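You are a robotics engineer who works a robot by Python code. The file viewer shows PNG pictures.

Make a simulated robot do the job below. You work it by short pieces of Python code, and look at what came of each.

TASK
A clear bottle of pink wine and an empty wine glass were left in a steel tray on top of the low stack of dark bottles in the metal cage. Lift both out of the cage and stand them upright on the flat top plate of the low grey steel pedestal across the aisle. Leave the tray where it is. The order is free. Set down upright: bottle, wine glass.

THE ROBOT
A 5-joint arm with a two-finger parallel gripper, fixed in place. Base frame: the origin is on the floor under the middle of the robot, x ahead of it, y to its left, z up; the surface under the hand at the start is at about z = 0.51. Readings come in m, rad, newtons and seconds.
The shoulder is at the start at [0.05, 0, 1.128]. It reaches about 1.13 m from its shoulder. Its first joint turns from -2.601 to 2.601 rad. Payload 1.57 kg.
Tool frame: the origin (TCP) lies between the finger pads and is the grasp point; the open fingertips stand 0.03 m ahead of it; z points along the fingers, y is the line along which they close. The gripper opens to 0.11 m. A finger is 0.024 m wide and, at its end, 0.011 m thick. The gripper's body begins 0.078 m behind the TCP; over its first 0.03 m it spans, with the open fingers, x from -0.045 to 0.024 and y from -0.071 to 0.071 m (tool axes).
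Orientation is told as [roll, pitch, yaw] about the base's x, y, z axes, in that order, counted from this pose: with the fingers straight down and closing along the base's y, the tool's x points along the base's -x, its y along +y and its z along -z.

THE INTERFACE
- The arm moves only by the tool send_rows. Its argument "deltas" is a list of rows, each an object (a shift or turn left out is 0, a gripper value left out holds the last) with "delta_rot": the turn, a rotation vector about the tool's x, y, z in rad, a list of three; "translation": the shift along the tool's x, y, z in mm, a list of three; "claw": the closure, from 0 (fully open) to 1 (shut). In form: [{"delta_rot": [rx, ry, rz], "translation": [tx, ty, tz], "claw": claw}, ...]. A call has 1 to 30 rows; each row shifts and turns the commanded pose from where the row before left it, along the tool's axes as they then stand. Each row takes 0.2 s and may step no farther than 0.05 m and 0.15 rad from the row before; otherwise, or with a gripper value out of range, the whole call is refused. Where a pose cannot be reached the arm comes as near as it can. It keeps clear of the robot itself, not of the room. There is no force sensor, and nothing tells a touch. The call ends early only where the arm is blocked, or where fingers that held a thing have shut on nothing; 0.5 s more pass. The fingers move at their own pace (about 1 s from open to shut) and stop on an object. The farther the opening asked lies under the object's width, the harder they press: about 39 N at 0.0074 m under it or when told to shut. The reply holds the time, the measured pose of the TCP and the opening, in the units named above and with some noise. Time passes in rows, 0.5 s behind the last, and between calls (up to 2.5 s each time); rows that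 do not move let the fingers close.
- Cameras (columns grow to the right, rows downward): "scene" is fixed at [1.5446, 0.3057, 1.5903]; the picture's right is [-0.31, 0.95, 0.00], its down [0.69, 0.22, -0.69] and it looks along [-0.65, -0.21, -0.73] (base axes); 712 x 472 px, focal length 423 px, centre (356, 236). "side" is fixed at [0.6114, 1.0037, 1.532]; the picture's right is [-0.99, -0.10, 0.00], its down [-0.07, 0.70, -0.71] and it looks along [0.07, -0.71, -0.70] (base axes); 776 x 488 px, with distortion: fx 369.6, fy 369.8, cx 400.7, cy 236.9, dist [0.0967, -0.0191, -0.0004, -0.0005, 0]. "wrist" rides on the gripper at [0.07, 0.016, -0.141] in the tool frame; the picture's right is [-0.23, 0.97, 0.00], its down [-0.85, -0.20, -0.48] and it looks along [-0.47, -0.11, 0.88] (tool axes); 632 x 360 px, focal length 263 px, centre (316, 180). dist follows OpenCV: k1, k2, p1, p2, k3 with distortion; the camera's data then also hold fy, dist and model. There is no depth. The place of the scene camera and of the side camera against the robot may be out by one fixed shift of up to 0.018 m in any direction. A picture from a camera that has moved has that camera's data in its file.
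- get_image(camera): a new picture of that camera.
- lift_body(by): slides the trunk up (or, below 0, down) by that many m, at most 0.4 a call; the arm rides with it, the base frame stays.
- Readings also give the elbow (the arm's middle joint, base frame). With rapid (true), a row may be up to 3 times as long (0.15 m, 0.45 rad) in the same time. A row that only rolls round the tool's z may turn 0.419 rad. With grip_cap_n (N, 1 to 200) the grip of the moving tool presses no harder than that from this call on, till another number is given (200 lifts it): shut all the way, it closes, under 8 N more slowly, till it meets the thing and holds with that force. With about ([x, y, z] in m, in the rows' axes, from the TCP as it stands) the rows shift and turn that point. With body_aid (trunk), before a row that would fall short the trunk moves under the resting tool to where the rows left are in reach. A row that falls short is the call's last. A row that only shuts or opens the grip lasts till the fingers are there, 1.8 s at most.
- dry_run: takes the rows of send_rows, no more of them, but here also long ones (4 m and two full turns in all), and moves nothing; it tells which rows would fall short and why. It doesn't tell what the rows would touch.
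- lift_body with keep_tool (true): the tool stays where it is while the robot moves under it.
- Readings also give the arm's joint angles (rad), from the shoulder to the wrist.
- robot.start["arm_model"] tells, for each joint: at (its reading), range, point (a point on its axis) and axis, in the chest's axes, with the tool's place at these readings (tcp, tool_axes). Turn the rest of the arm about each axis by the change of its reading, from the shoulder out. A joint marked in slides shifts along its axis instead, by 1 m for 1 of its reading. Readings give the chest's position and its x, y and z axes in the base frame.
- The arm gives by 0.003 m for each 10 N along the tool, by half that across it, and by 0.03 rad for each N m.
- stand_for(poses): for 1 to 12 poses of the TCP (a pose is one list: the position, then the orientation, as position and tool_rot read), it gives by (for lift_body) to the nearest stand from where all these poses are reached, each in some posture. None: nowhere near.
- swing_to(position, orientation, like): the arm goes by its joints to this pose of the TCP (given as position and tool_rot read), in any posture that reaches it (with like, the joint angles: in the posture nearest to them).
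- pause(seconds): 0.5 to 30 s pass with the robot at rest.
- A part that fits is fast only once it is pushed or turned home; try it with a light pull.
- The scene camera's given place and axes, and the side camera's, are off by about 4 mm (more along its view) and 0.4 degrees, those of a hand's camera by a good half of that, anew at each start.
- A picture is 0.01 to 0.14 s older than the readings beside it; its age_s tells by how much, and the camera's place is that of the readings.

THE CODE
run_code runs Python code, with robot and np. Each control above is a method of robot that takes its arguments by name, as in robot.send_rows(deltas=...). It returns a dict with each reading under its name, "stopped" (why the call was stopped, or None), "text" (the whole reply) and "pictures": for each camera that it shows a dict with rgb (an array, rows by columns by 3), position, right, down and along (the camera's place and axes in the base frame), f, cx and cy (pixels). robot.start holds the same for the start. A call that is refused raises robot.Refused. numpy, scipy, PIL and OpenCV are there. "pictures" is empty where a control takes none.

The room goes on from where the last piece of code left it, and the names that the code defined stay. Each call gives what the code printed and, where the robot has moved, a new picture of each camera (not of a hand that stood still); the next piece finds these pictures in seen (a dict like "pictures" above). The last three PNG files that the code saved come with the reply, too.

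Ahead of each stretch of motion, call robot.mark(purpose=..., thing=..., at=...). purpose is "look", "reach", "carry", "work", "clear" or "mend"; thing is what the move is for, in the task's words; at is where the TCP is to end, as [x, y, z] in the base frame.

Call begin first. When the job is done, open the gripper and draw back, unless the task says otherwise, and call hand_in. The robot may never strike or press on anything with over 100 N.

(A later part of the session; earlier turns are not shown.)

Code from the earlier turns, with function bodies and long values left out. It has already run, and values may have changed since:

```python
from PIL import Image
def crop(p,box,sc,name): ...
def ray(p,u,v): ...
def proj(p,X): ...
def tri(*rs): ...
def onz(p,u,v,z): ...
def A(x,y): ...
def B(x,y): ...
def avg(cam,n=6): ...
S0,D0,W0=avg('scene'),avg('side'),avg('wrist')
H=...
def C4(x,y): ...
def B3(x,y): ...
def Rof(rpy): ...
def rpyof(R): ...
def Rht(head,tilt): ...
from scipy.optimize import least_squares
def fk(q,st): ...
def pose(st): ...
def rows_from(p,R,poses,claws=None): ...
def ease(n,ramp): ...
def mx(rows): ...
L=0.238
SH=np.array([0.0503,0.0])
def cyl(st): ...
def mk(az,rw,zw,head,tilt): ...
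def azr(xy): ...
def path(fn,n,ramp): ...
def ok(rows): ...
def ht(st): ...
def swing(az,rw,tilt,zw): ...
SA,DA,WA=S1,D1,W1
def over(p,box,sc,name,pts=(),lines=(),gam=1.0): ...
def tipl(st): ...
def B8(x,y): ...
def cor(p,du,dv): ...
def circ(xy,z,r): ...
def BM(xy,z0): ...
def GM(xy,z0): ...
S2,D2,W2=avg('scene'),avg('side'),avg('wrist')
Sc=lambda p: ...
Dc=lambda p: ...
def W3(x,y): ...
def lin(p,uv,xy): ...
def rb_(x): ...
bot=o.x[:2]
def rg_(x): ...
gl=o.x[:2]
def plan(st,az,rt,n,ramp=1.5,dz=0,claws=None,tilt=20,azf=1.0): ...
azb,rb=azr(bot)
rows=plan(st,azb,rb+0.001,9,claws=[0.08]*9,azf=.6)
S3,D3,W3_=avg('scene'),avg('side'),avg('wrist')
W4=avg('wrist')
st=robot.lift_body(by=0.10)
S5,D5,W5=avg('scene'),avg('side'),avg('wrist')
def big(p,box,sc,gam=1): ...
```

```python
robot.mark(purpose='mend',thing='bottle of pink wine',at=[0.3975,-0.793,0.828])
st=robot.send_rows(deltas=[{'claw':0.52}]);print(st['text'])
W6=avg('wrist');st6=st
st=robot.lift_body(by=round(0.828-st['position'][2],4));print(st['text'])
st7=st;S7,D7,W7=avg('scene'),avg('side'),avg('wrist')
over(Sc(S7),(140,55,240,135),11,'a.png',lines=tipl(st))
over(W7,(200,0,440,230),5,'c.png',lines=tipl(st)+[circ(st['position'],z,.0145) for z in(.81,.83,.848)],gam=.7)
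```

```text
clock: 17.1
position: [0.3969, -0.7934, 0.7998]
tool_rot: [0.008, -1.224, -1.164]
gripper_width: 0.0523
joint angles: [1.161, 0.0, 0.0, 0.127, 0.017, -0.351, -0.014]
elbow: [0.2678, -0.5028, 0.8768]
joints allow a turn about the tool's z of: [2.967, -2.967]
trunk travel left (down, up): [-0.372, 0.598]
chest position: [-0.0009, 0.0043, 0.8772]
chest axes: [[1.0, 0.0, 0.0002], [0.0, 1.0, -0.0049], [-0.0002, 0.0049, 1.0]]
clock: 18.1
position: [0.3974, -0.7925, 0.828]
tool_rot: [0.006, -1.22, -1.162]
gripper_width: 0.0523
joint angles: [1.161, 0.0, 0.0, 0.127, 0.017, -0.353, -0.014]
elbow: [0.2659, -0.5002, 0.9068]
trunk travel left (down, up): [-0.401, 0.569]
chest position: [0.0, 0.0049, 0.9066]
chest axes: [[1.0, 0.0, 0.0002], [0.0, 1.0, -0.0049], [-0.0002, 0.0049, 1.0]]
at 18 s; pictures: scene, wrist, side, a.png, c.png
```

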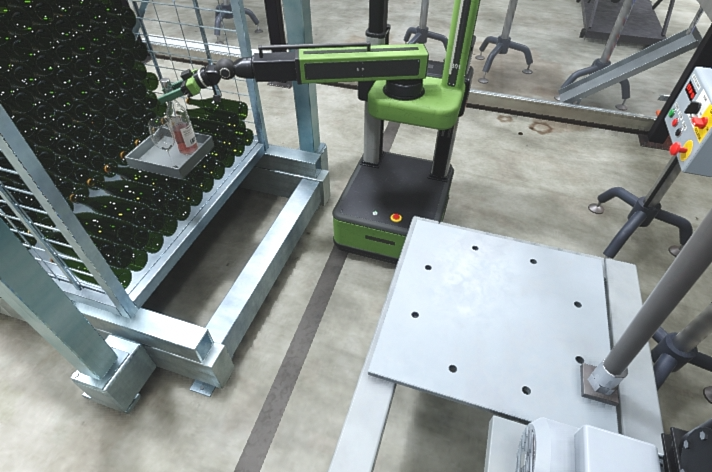

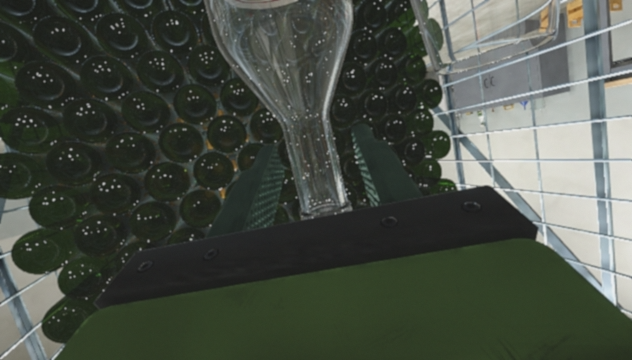

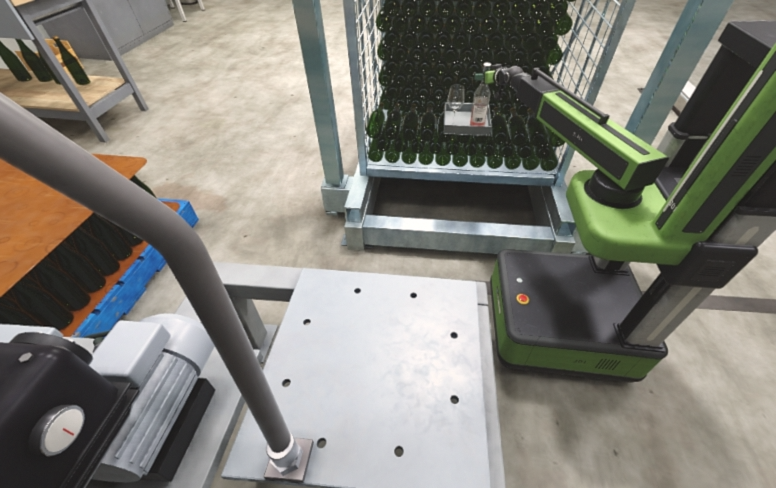

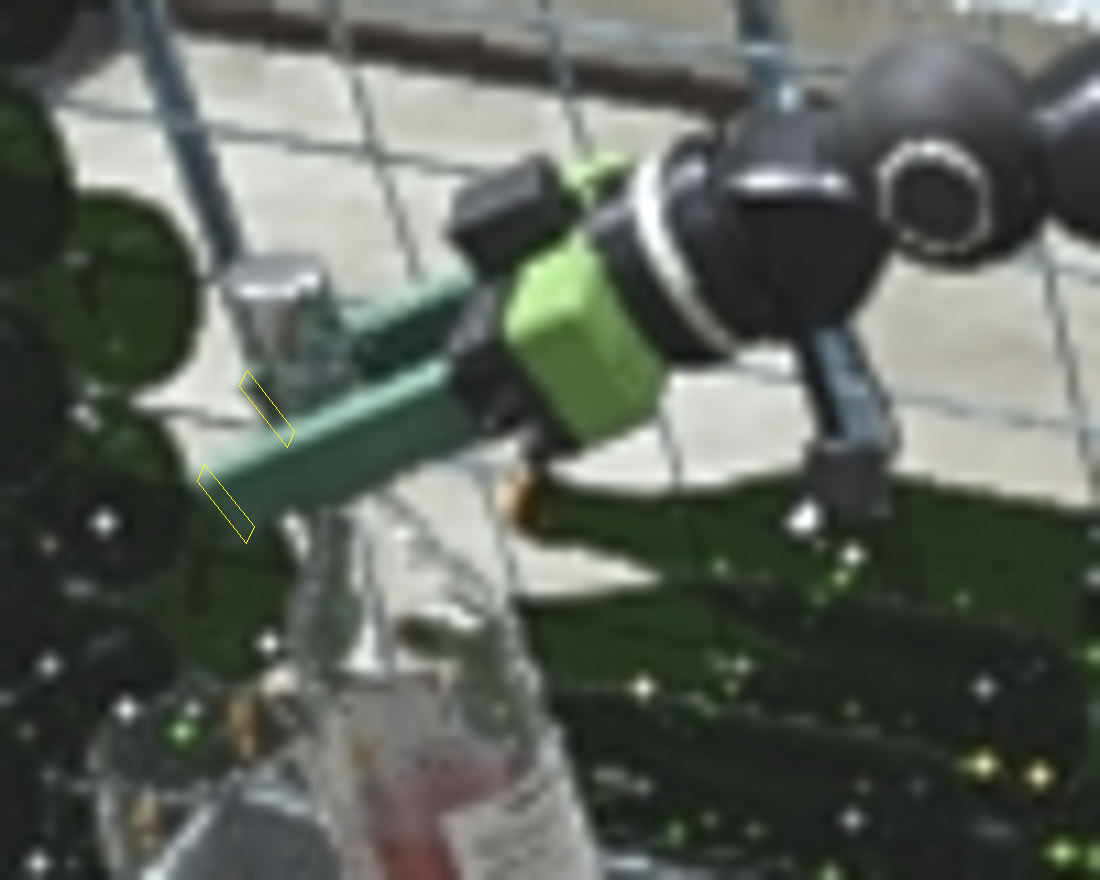

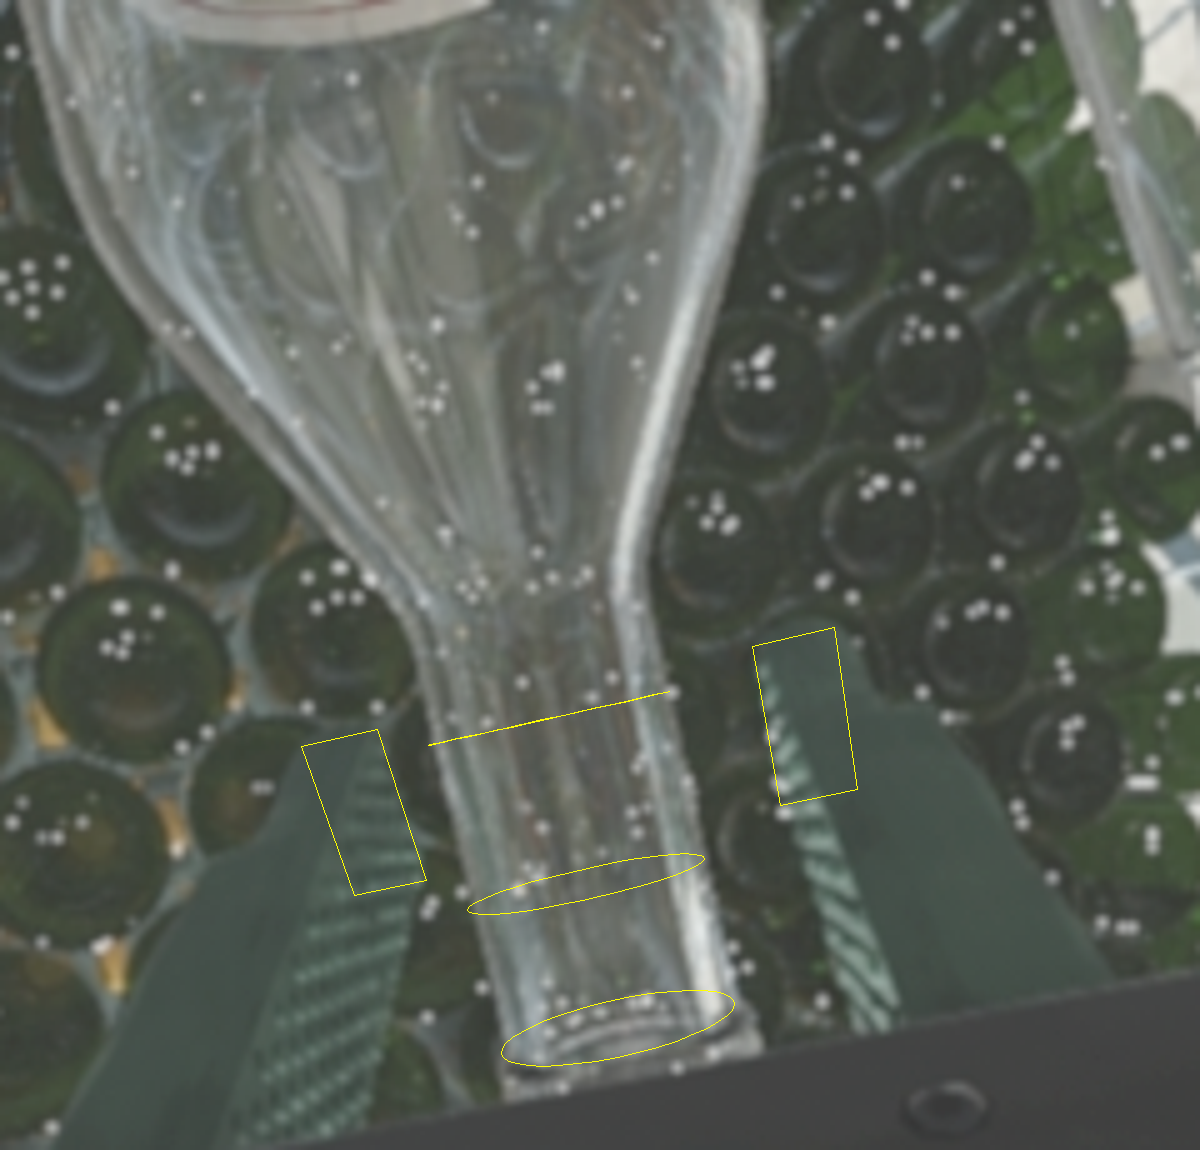

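```python
st=robot.send_rows(deltas=[{'claw':1.0},{},{}],grip_cap_n=200);print(st['text']);st8=st
W8=avg('wrist');S8=avg('scene');D8=avg('side')
assert 0.022<st['gripper_width']<0.034
robot.mark(purpose='carry',thing='bottle of pink wine',at=[0.3975,-0.793,0.853])
st=robot.lift_body(by=0.025);print(st['text'])
st9=st;S9,D9,W9=avg('scene'),avg('side'),avg('wrist')
Image.fromarray(np.hstack([big(S8,(120,60,230,185),6),big(S9,(120,60,230,185),6)])).save('a.png')
Image.fromarray(np.hstack([big(W8,(200,0,440,230),3,.7),big(W9,(200,0,440,230),3,.7)])).save('b.png')
```

```text
clock: 19.4
position: [0.3992, -0.7931, 0.8282]
tool_rot: [0.006, -1.22, -1.16]
gripper_width: 0.028
joint angles: [1.161, 0.0, 0.0, 0.127, 0.016, -0.353, -0.012]
elbow: [0.2676, -0.5019, 0.9026]
joints allow a turn about the tool's z of: [2.967, -2.967]
trunk travel left (down, up): [-0.401, 0.569]
chest position: [0.0, 0.0049, 0.9066]
chest axes: [[1.0, 0.0, 0.0002], [0.0, 1.0, -0.0048], [-0.0002, 0.0048, 1.0]]
clock: 20.3
position: [0.3976, -0.7929, 0.855]
tool_rot: [0.006, -1.22, -1.16]
gripper_width: 0.028
joint angles: [1.161, 0.0, 0.0, 0.127, 0.017, -0.354, -0.014]
elbow: [0.2675, -0.5009, 0.9291]
trunk travel left (down, up): [-0.426, 0.544]
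chest position: [-0.0, 0.0042, 0.9343]
chest axes: [[1.0, 0.0, -0.0002], [0.0, 1.0, -0.0042], [0.0002, 0.0042, 1.0]]
at 20 s; pictures: scene, wrist, side, a.png, b.png
```

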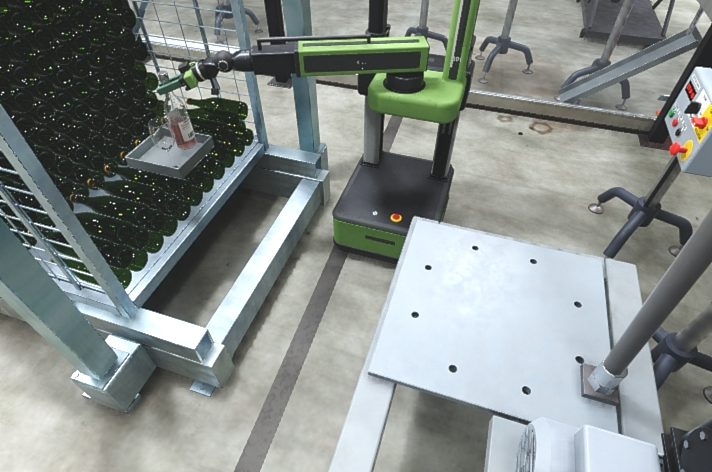

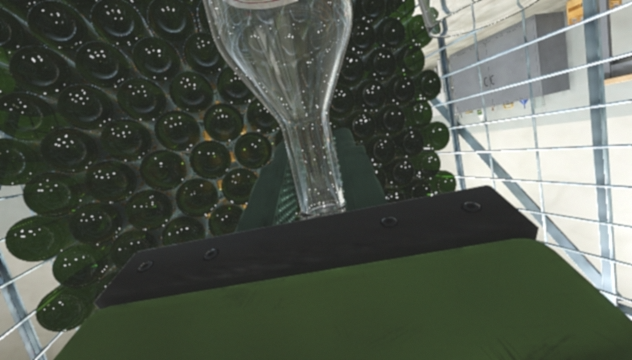

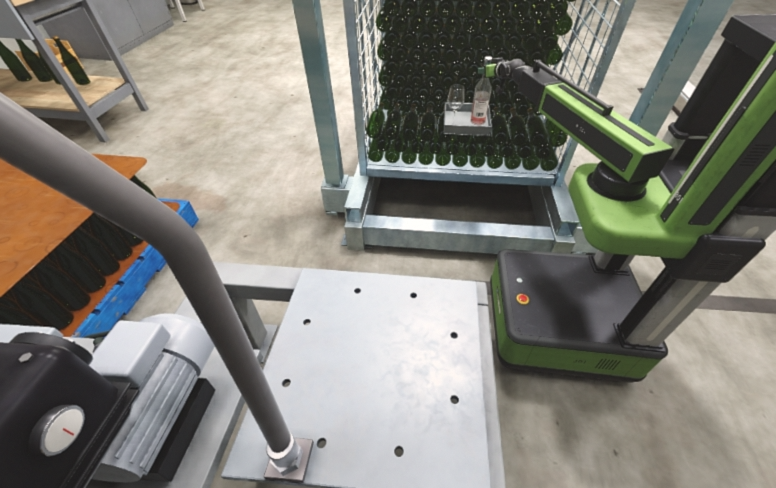

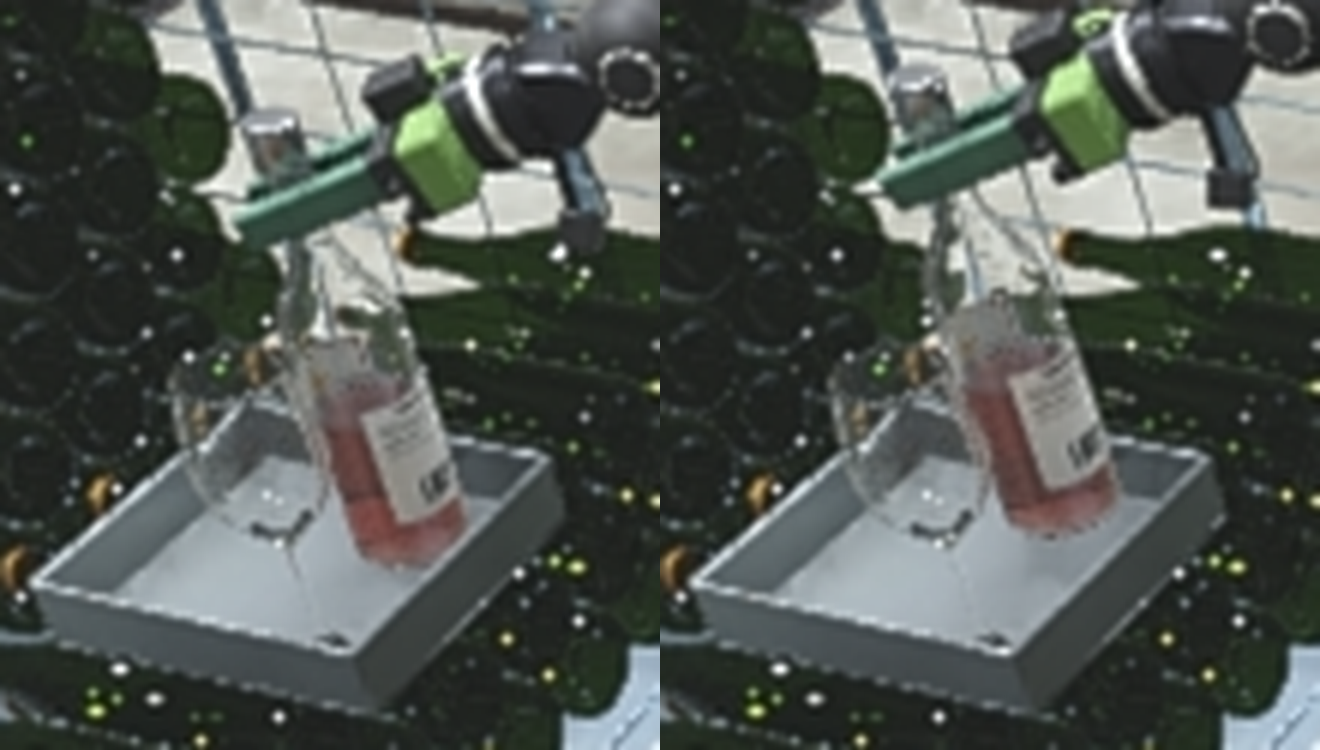

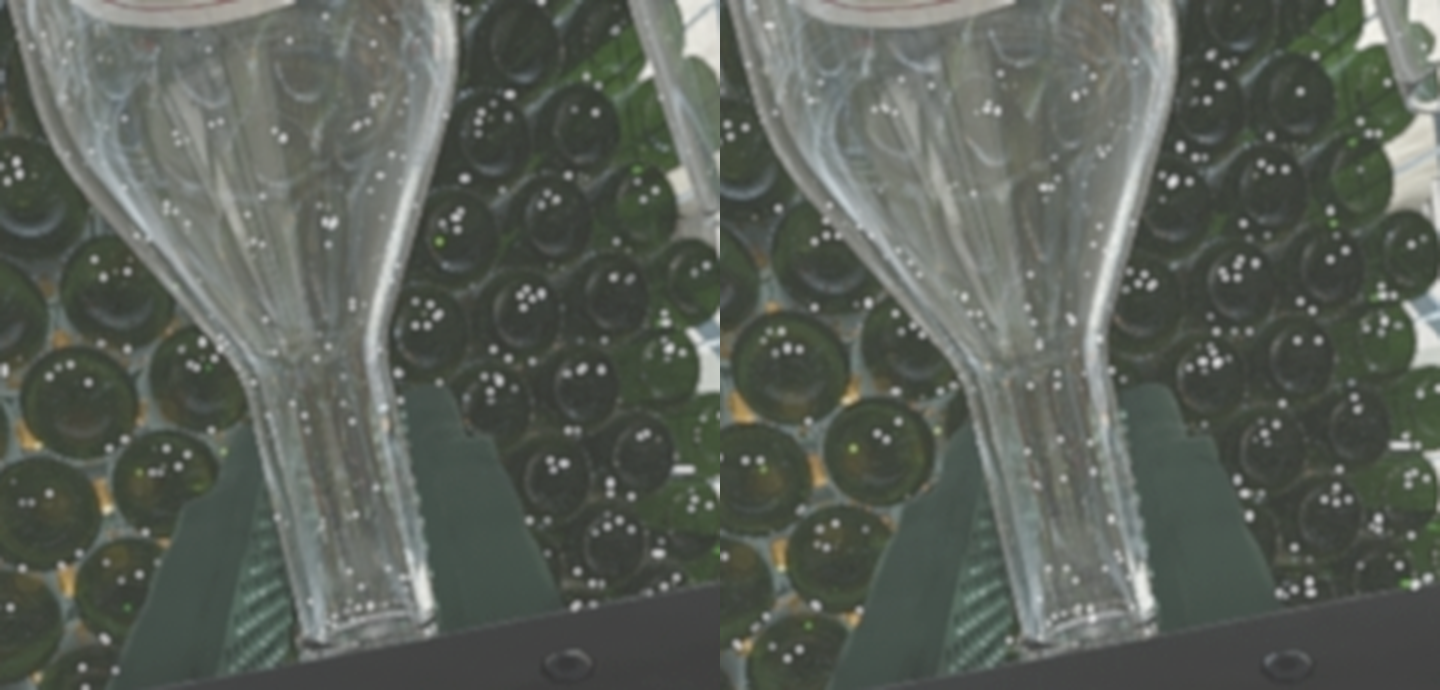

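```python
robot.mark(purpose='carry',thing='bottle of pink wine',at=[0.3975,-0.793,0.915])
st=robot.lift_body(by=0.06);print(st['text'])
st10=st;S10,D10,W10=avg('scene'),avg('side'),avg('wrist')
Image.fromarray(np.hstack([big(S10,(110,35,230,185),5),big(D10,(420,10,540,160),5,.7)])).save('a.png')
Image.fromarray(np.hstack([big(W8,(200,0,440,230),3,.7),big(W10,(200,0,440,230),3,.7)])).save('b.png')
def outplan(st,az1,rw1,n,dz=0,ramp=2,pw=3):
    a=np.array([*cyl(st),*ht(st)])
    def fn(t):
        u=t**pw;v=1-(1-t)**2
        return mk(a[0]+(az1-a[0])*u,a[1]+(rw1-a[1])*v,a[2]+dz/1000*t,a[3]+(az1-a[3])*u,a[4]+(20-a[4])*t)
    return rows_from(*pose(st),path(fn,n,ramp)),path(fn,n,ramp)
rows,ps=outplan(st,-30,0.535,18,ramp=3,pw=4)
print(mx(rows));print([(p[:2].round(3).tolist(),round(float(np.linalg.norm(p[:2]-gl)),3)) for p,_ in ps])
print([float(dz) for dz in np.arange(-8,8.1,1) if ok(outplan(st,-30,0.535,18,dz,3,4)[0])])
```

```text
clock: 21.6
position: [0.3988, -0.7942, 0.9144]
tool_rot: [0.006, -1.222, -1.16]
gripper_width: 0.028
joint angles: [1.161, 0.0, 0.0, 0.127, 0.017, -0.351, -0.014]
elbow: [0.2685, -0.5008, 0.992]
trunk travel left (down, up): [-0.486, 0.484]
chest position: [-0.0004, 0.0039, 0.9933]
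chest axes: [[1.0, 0.0, -0.0002], [0.0, 1.0, -0.0042], [0.0002, 0.0042, 1.0]]
(np.float64(36.72534551622939), np.float64(0.04817410603592028))
[([0.395, -0.786], 0.128), ([0.388, -0.769], 0.134), ([0.38, -0.743], 0.145), ([0.392, -0.709], 0.145), ([0.419, -0.683], 0.137), ([0.447, -0.66], 0.135), ([0.476, -0.638], 0.143), ([0.505, -0.615], 0.16), ([0.533, -0.591], 0.183), ([0.56, -0.566], 0.211), ([0.586, -0.54], 0.242), ([0.611, -0.513], 0.275), ([0.634, -0.485], 0.309), ([0.657, -0.456], 0.345), ([0.678, -0.426], 0.381), ([0.693, -0.403], 0.408), ([0.703, -0.387], 0.426), ([0.707, -0.379], 0.435)]
[-3.0, -2.0, -1.0, 0.0, 1.0, 2.0]
at 22 s; pictures: scene, wrist, side, a.png, b.png
```

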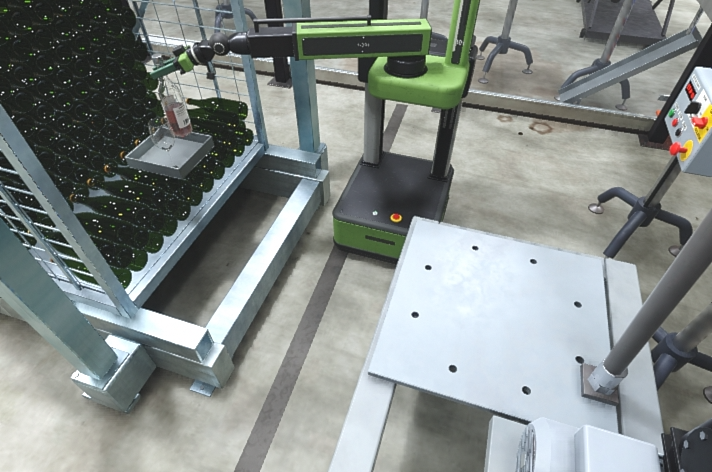

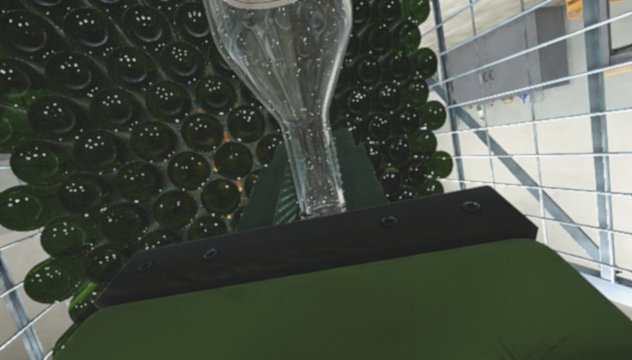

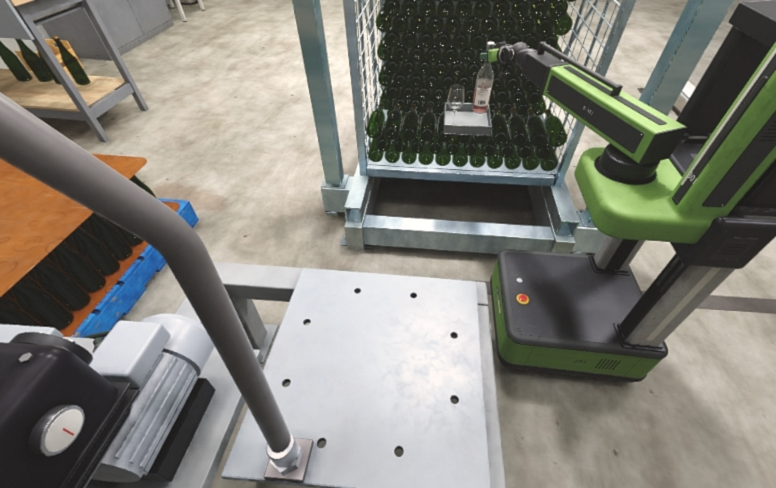

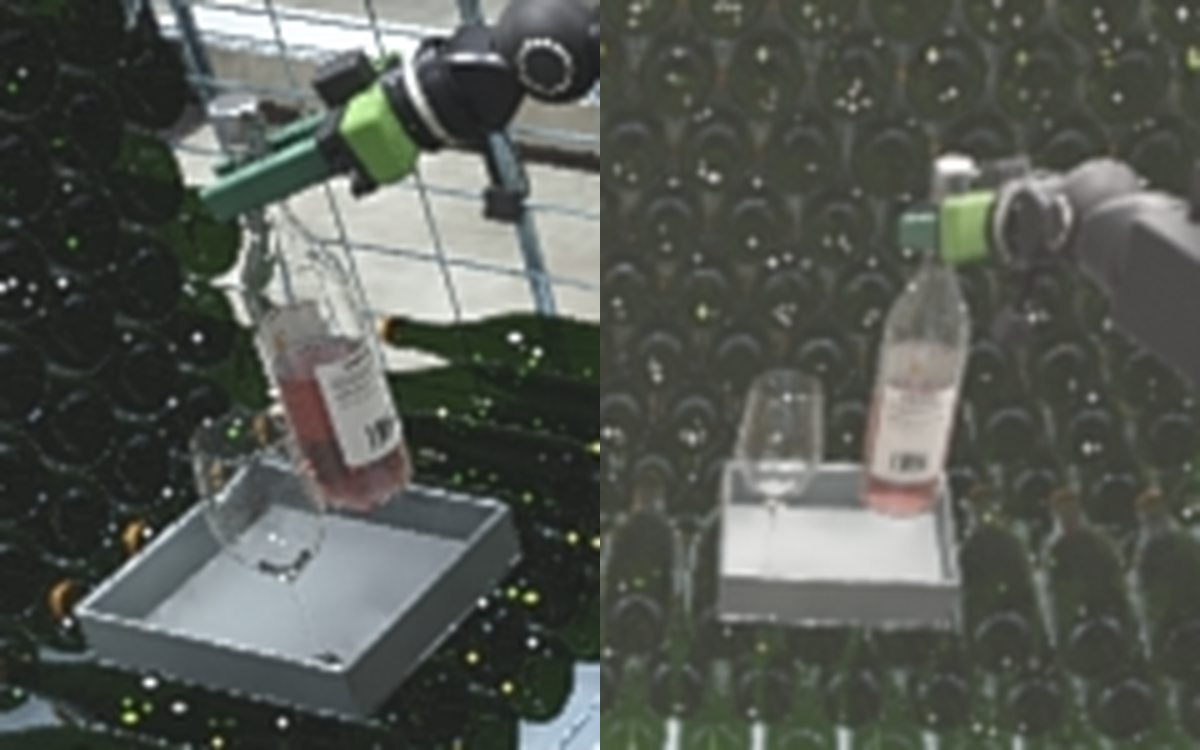

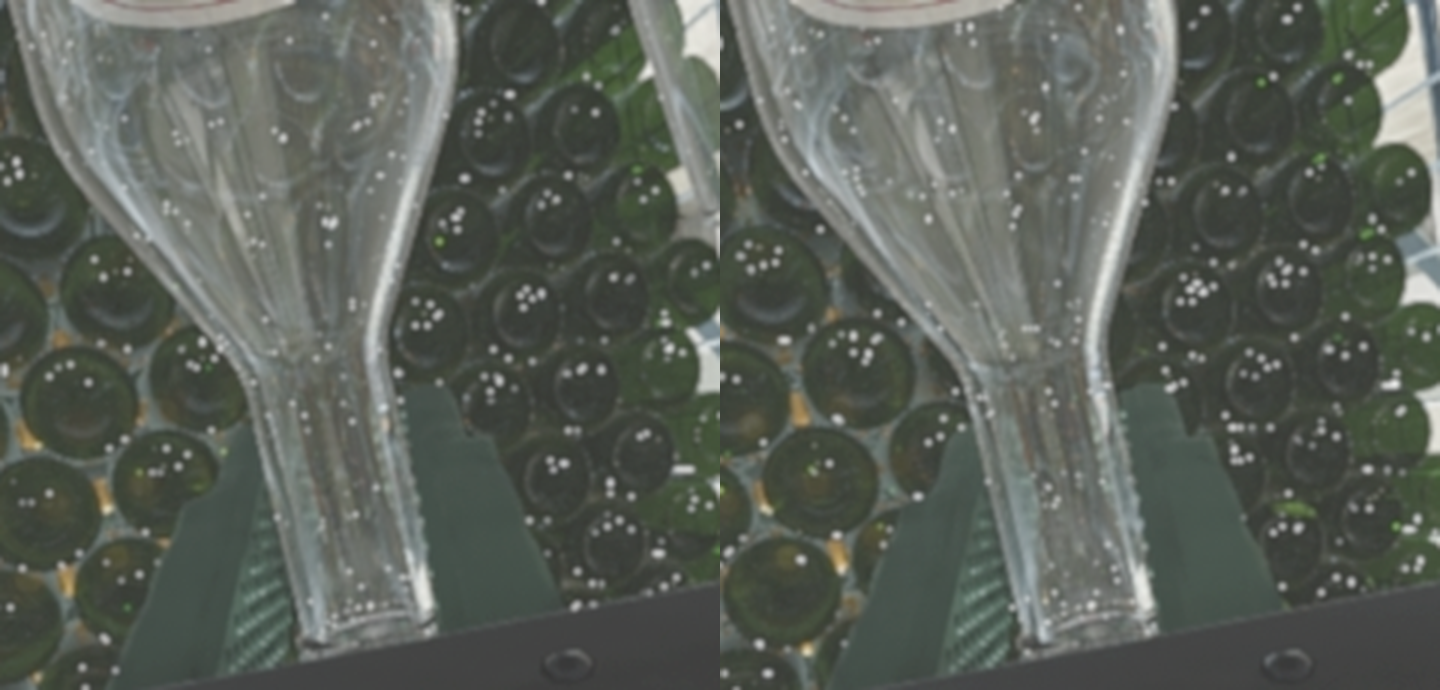

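```python
def best(f,rng=np.arange(-9,9.1,1.5)):
    g=[float(dz) for dz in rng if ok(f(dz))];print('dz ok',g);return f(float(np.mean(g)))
tb=SH+0.79*np.array([np.cos(np.radians(40)),np.sin(np.radians(40))]);print(tb)
robot.mark(purpose='carry',thing='bottle of pink wine',at=[*map(float,tb),0.914])
st=robot.send_rows(deltas=outplan(st,-30,0.535,18,-0.5,3,4)[0]);print(st['text'])
if st['stopped'] is None and 'out of reach' not in st['text'] and st['gripper_width']>0.026:
    rows=best(lambda dz:plan(st,40,0.79,25,ramp=3,dz=dz));print(mx(rows))
    st=robot.send_rows(deltas=rows);print(st['text'])
st11=st;S11,D11,W11=avg('scene'),avg('side'),avg('wrist')
Image.fromarray(np.hstack([big(W8,(200,0,440,230),3,.7),big(W11,(200,0,440,230),3,.7)])).save('b.png')
```

```text
[0.65547511 0.50780221]
clock: 25.8
position: [0.7088, -0.3788, 0.9126]
tool_rot: [-0.009, -1.22, -0.518]
gripper_width: 0.028
joint angles: [0.527, 0.0, 0.0, 0.017, 0.0, -0.353, 0.002]
elbow: [0.4292, -0.2193, 0.9891]
joints allow a turn about the tool's z of: [2.967, -2.967]
trunk travel left (down, up): [-0.486, 0.484]
chest position: [-0.0001, 0.0043, 0.9932]
chest axes: [[1.0, 0.0, -0.0005], [0.0, 1.0, -0.0046], [0.0005, 0.0046, 1.0]]
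dz ok [-6.0, -4.5, -3.0, -1.5, 0.0]
(np.float64(43.66385233401242), np.float64(0.05566294663282755))
clock: 31.5
position: [0.6532, 0.506, 0.909]
tool_rot: [0.01, -1.219, 0.688]
gripper_width: 0.028
joint angles: [-0.691, 0.0, 0.0, 0.04, 0.033, -0.349, -0.028]
elbow: [0.4029, 0.292, 0.9923]
joints allow a turn about the tool's z of: [0.0, 0.0]
trunk travel left (down, up): [-0.486, 0.484]
chest position: [0.001, 0.0055, 0.9929]
chest axes: [[1.0, 0.0, -0.0005], [0.0, 1.0, -0.0054], [0.0005, 0.0054, 1.0]]
at 31 s; pictures: scene, wrist, side, b.png
```

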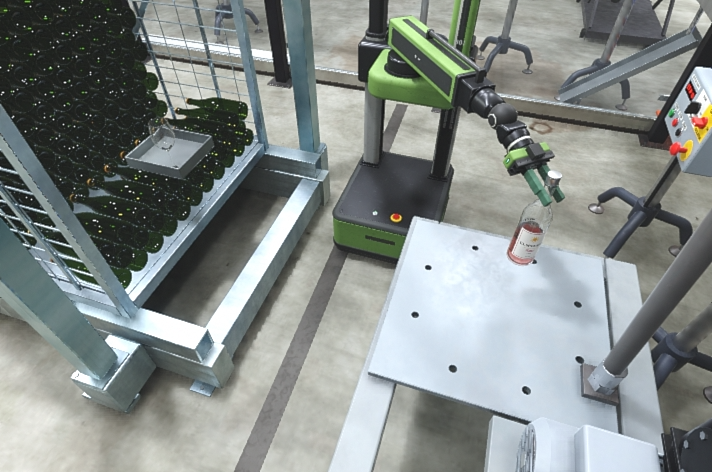

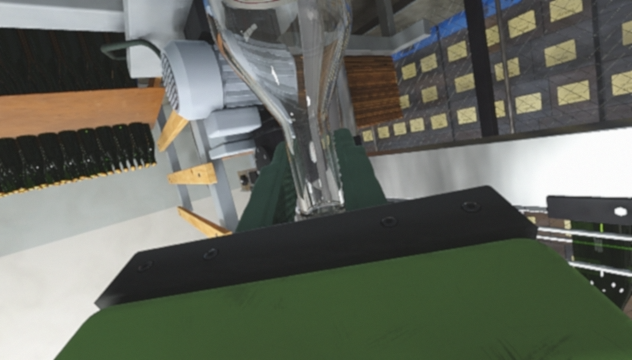

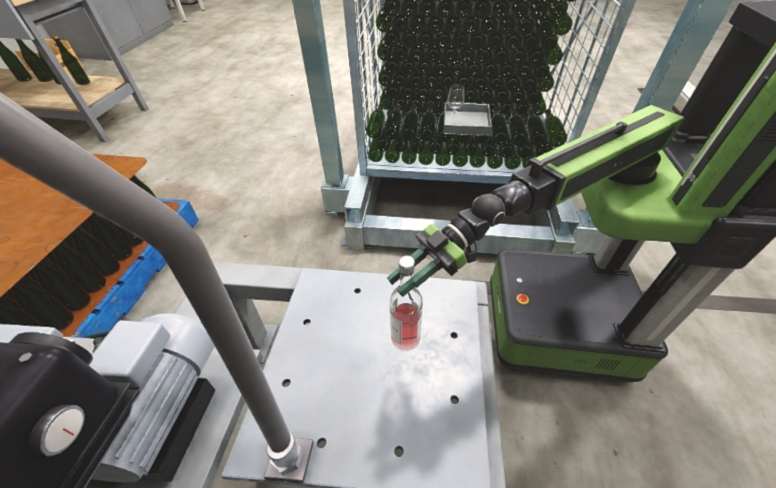

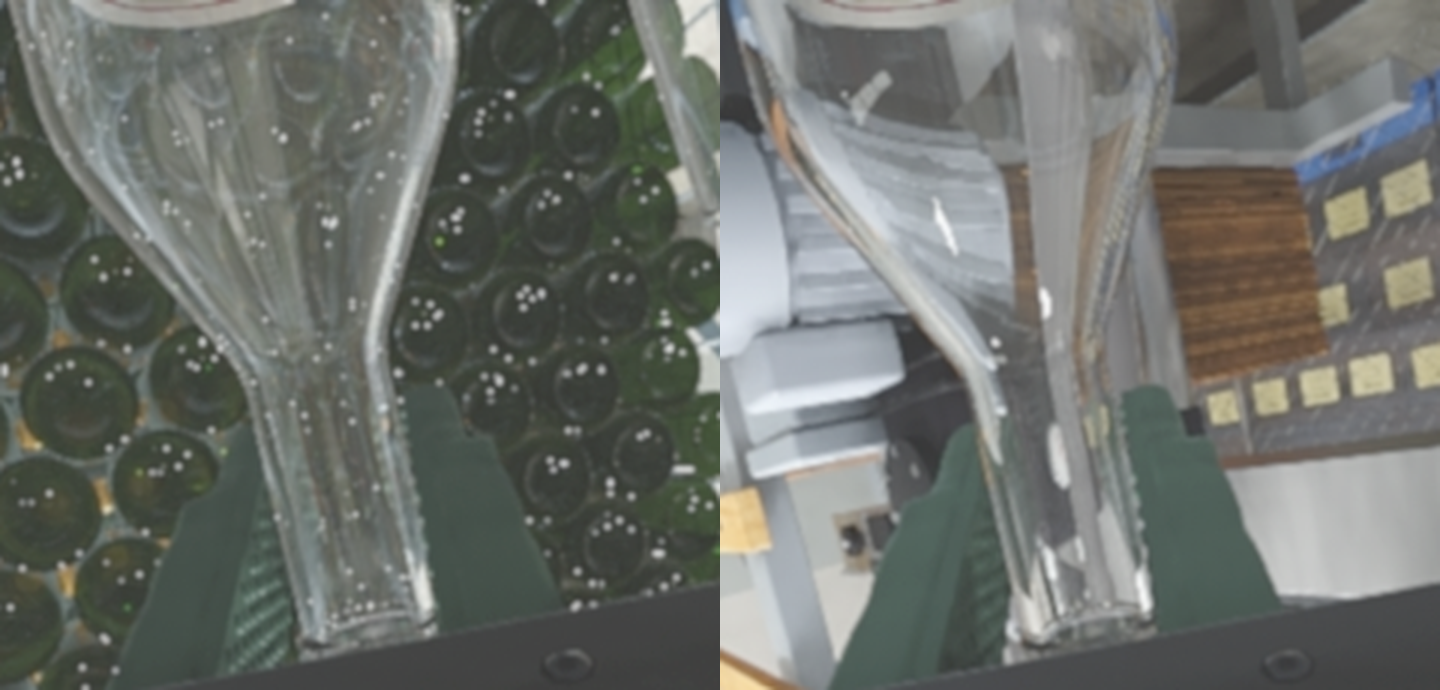

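```python
c=np.array(st['position'][:2])+[0,0.008]
ls=[circ(c,0.909+.012+h,r) for h,r in [(-.25,.0375),(.05,.016)]]
over(S11,(485,160,585,275),9,'a.png',lines=ls)
over(D11,(365,248,450,360),9,'b.png',lines=ls)
# plate height from wrist + fixed views of the holes
for w0,wa in [((447/2-.5,130/2-.5),None),((516/2-.5,317/2-.5),(703/2-.5,54/2-.5)),((663.5/2-.5,396/2-.5),(882/2-.5,133/2-.5)),((829/2-.5,364/2-.5),(1107/2-.5,37/2-.5))]:
    if wa: print(tri(ray(W0,*w0),ray(WA,*wa)))
hw=[(447,130),(516,317),(663.5,396),(829,364),(962,219)];hi=[0,4,5,6,7]
o=least_squares(lambda d:(proj(W0,H[hi]+d)-(np.array(hw)/2-.5)).ravel(),[0,0,0]);print(o.x,o.fun.round(1))
```

```text
(array([0.8308, 0.2538, 0.5052]), [0.0007, 0.0007])
(array([0.9664, 0.389 , 0.5037]), [0.0011, 0.0011])
(array([0.9665, 0.5808, 0.5046]), [0.0008, 0.0008])
[-0.00565665 -0.00329187 -0.01276911] [ 0.2 -0.5  0.   0.1 -0.2  0.3  0.1 -0.1 -0.2  0.4]
at 31 s; pictures: a.png, b.png
```

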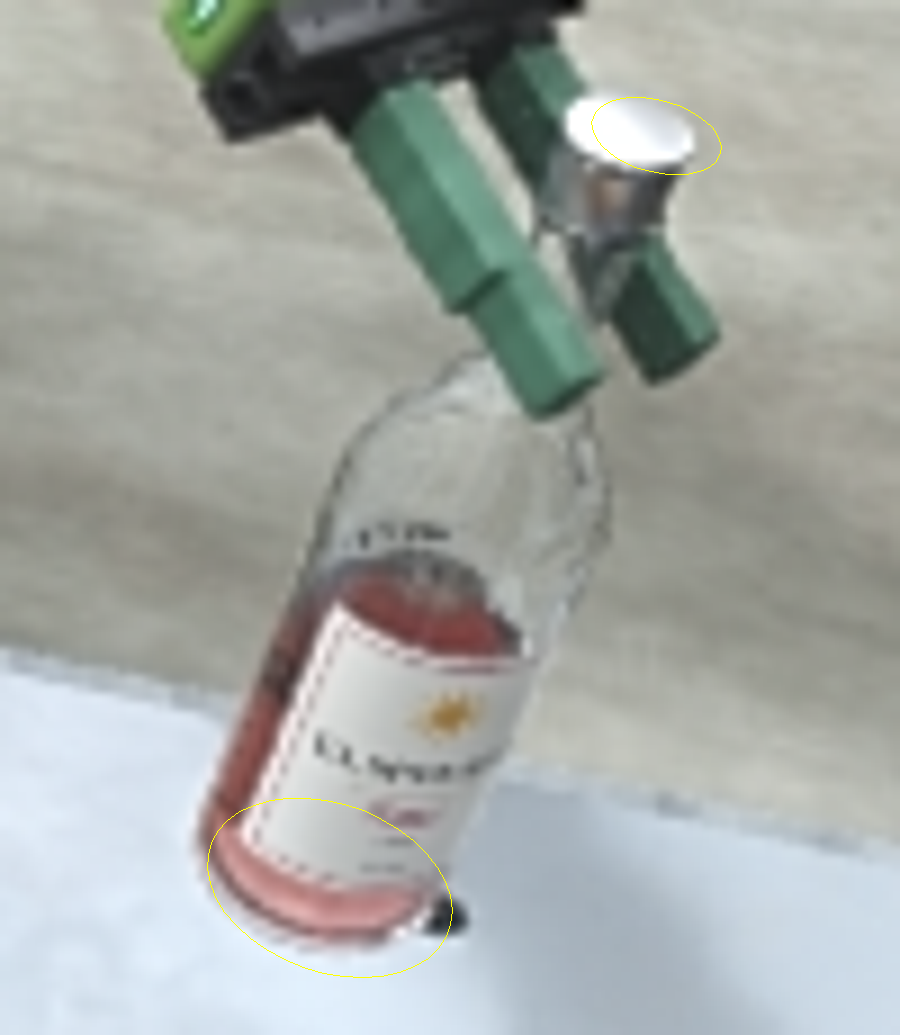

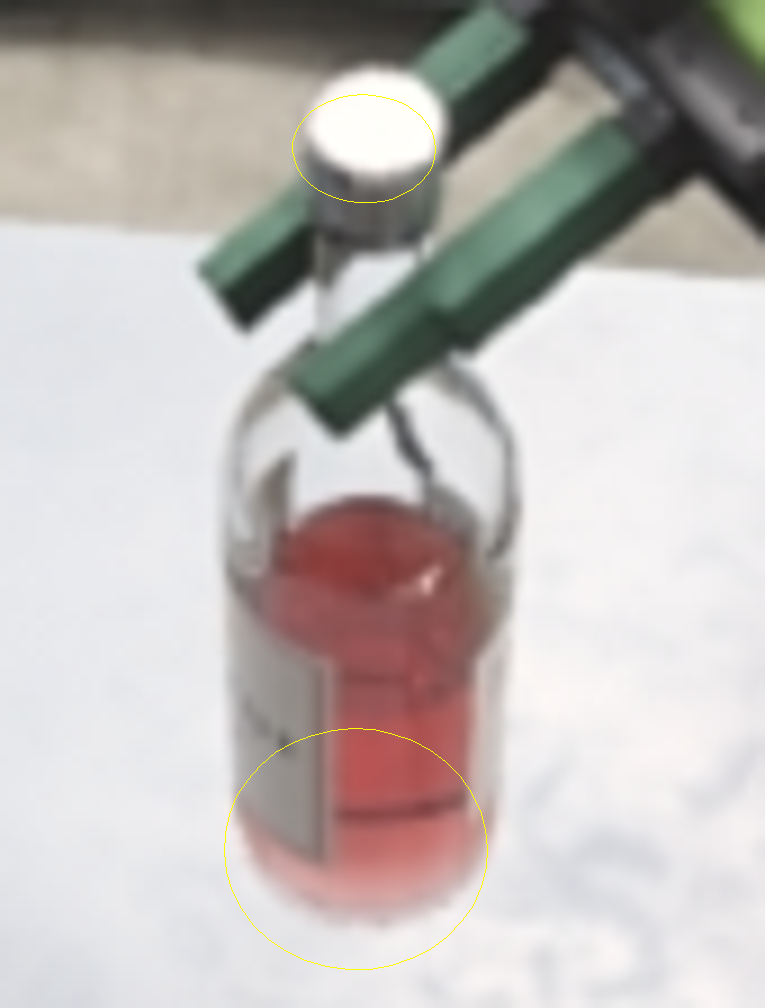

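```python
def W3b(x,y): return (100+x/3-.5,y/3-.5)
def zat(p,uv,xy):
    o,d=ray(p,*uv);t=(np.array(xy)-o[:2])@d[:2]/(d[:2]@d[:2]);return round(float(o[2]+t*d[2]),4)
cx_=(0.563,-0.943)
print('floor',zat(W2,W3(663,217),cx_),zat(W3_,W3b(828,133),cx_),'rim',zat(W2,W3(674,289),cx_),zat(W3_,W3b(842,235),cx_))
cx_=(0.339,-0.943)
print('floor',zat(W2,W3(296,265),cx_),zat(W3_,W3b(272,195),cx_),'rim',zat(W3_,W3b(303,321),cx_))
cap=tri(ray(S11,485+630/9-.5,160+130/9-.5),ray(D11,365+376/9-.5,248+120/9-.5));print(cap)
tp=tri(ray(S11,485+566/9-.5,160+393/9-.5),ray(D11,365+222/9-.5,248+292/9-.5));print(tp,np.mean(tipl(st)[1][:4],0))
tp=tri(ray(S11,485+682/9-.5,160+358/9-.5),ray(D11,365+315/9-.5,248+407/9-.5));print(tp,np.mean(tipl(st)[0][:4],0))
def stretch(p,lo,hi):
    q=dict(p);q['rgb']=np.clip((p['rgb'].astype(float)-lo)/(hi-lo)*255,0,255).astype(np.uint8);return q
c=cap[0][:2]
ls=[circ(c,cap[0][2]-h,.0375) for h in (.3,)]
over(stretch(S11,170,245),(495,230,555,280),16,'a.png',lines=ls)
over(stretch(D11,180,250),(378,315,438,365),16,'b.png',lines=ls)
```

```text
floor 0.5775 0.5792 rim 0.6177 0.6209
floor 0.5777 0.5805 rim 0.6226
(array([0.6518, 0.5069, 0.9713]), [0.001, 0.001])
(array([0.6874, 0.5105, 0.9104]), [0.0007, 0.0007]) [0.68728773 0.50916686 0.89859578]
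(array([0.6619, 0.5405, 0.9092]), [0.0005, 0.0005]) [0.6622414  0.53906106 0.89873017]
at 31 s; pictures: a.png, b.png
```

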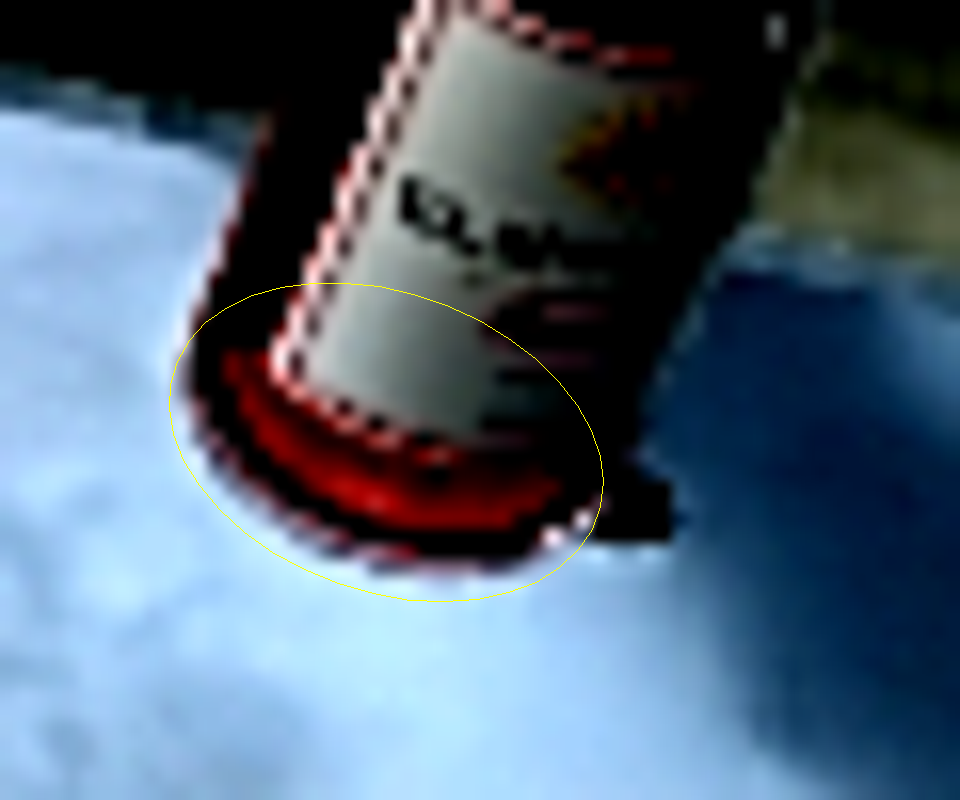

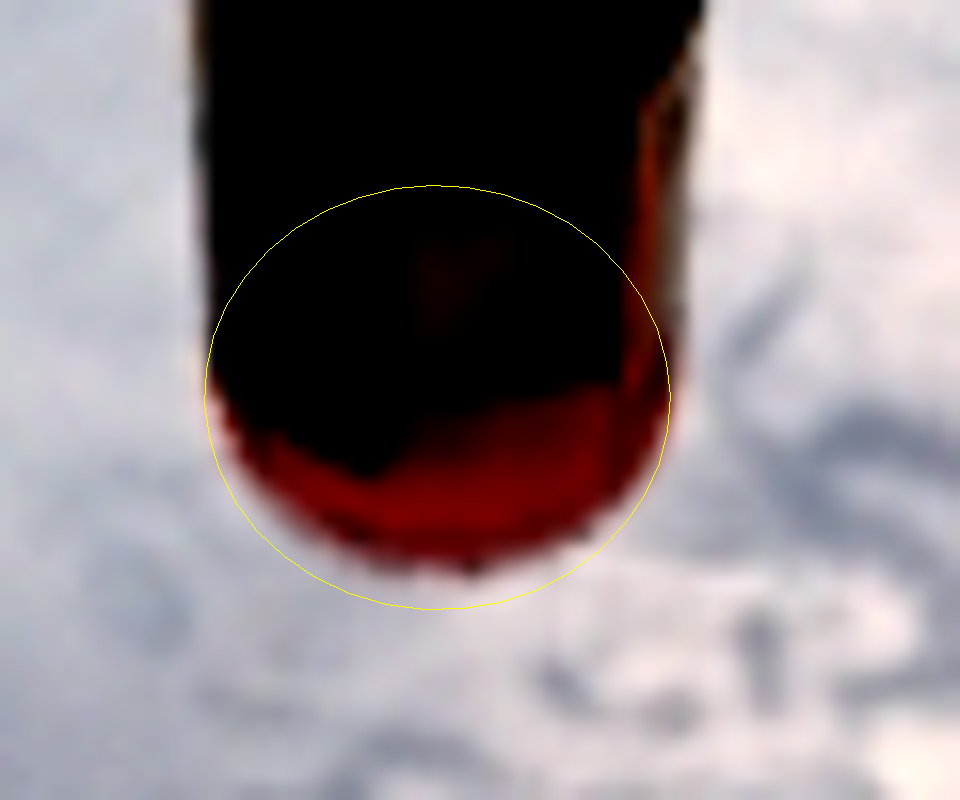

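```python
robot.mark(purpose='carry',thing='bottle of pink wine',at=[0.653,0.506,0.759])
st=robot.lift_body(by=-0.138);print(st['text'])
S12,D12,W12=avg('scene'),avg('side'),avg('wrist');st12=st
st=robot.lift_body(by=round(0.7585-st['position'][2],4));print(st['text'])
S13,D13,W13=avg('scene'),avg('side'),avg('wrist');st13=st
Image.fromarray(np.hstack([big(S12,(475,200,555,310),8),big(S13,(475,200,555,310),8)])).save('a.png')
Image.fromarray(np.hstack([big(W12,(200,0,440,230),3,.7),big(W13,(200,0,440,230),3,.7)])).save('b.png')
```

```text
clock: 33.6
position: [0.6533, 0.5065, 0.7708]
tool_rot: [0.0, -1.221, 0.699]
gripper_width: 0.028
joint angles: [-0.693, 0.0, 0.0, 0.04, 0.024, -0.347, -0.021]
elbow: [0.4056, 0.2912, 0.8502]
trunk travel left (down, up): [-0.348, 0.622]
chest position: [-0.0003, 0.0045, 0.8544]
chest axes: [[1.0, 0.0, -0.0005], [0.0, 1.0, -0.0054], [0.0005, 0.0054, 1.0]]
clock: 34.4
position: [0.6538, 0.5065, 0.7589]
tool_rot: [0.0, -1.221, 0.699]
gripper_width: 0.028
joint angles: [-0.693, 0.0, 0.0, 0.04, 0.024, -0.347, -0.021]
elbow: [0.4043, 0.2948, 0.841]
trunk travel left (down, up): [-0.335, 0.635]
chest position: [0.001, 0.0048, 0.8427]
chest axes: [[1.0, 0.0, -0.0005], [0.0, 1.0, -0.0054], [0.0005, 0.0054, 1.0]]
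at 34 s; pictures: scene, wrist, side, a.png, b.png
```

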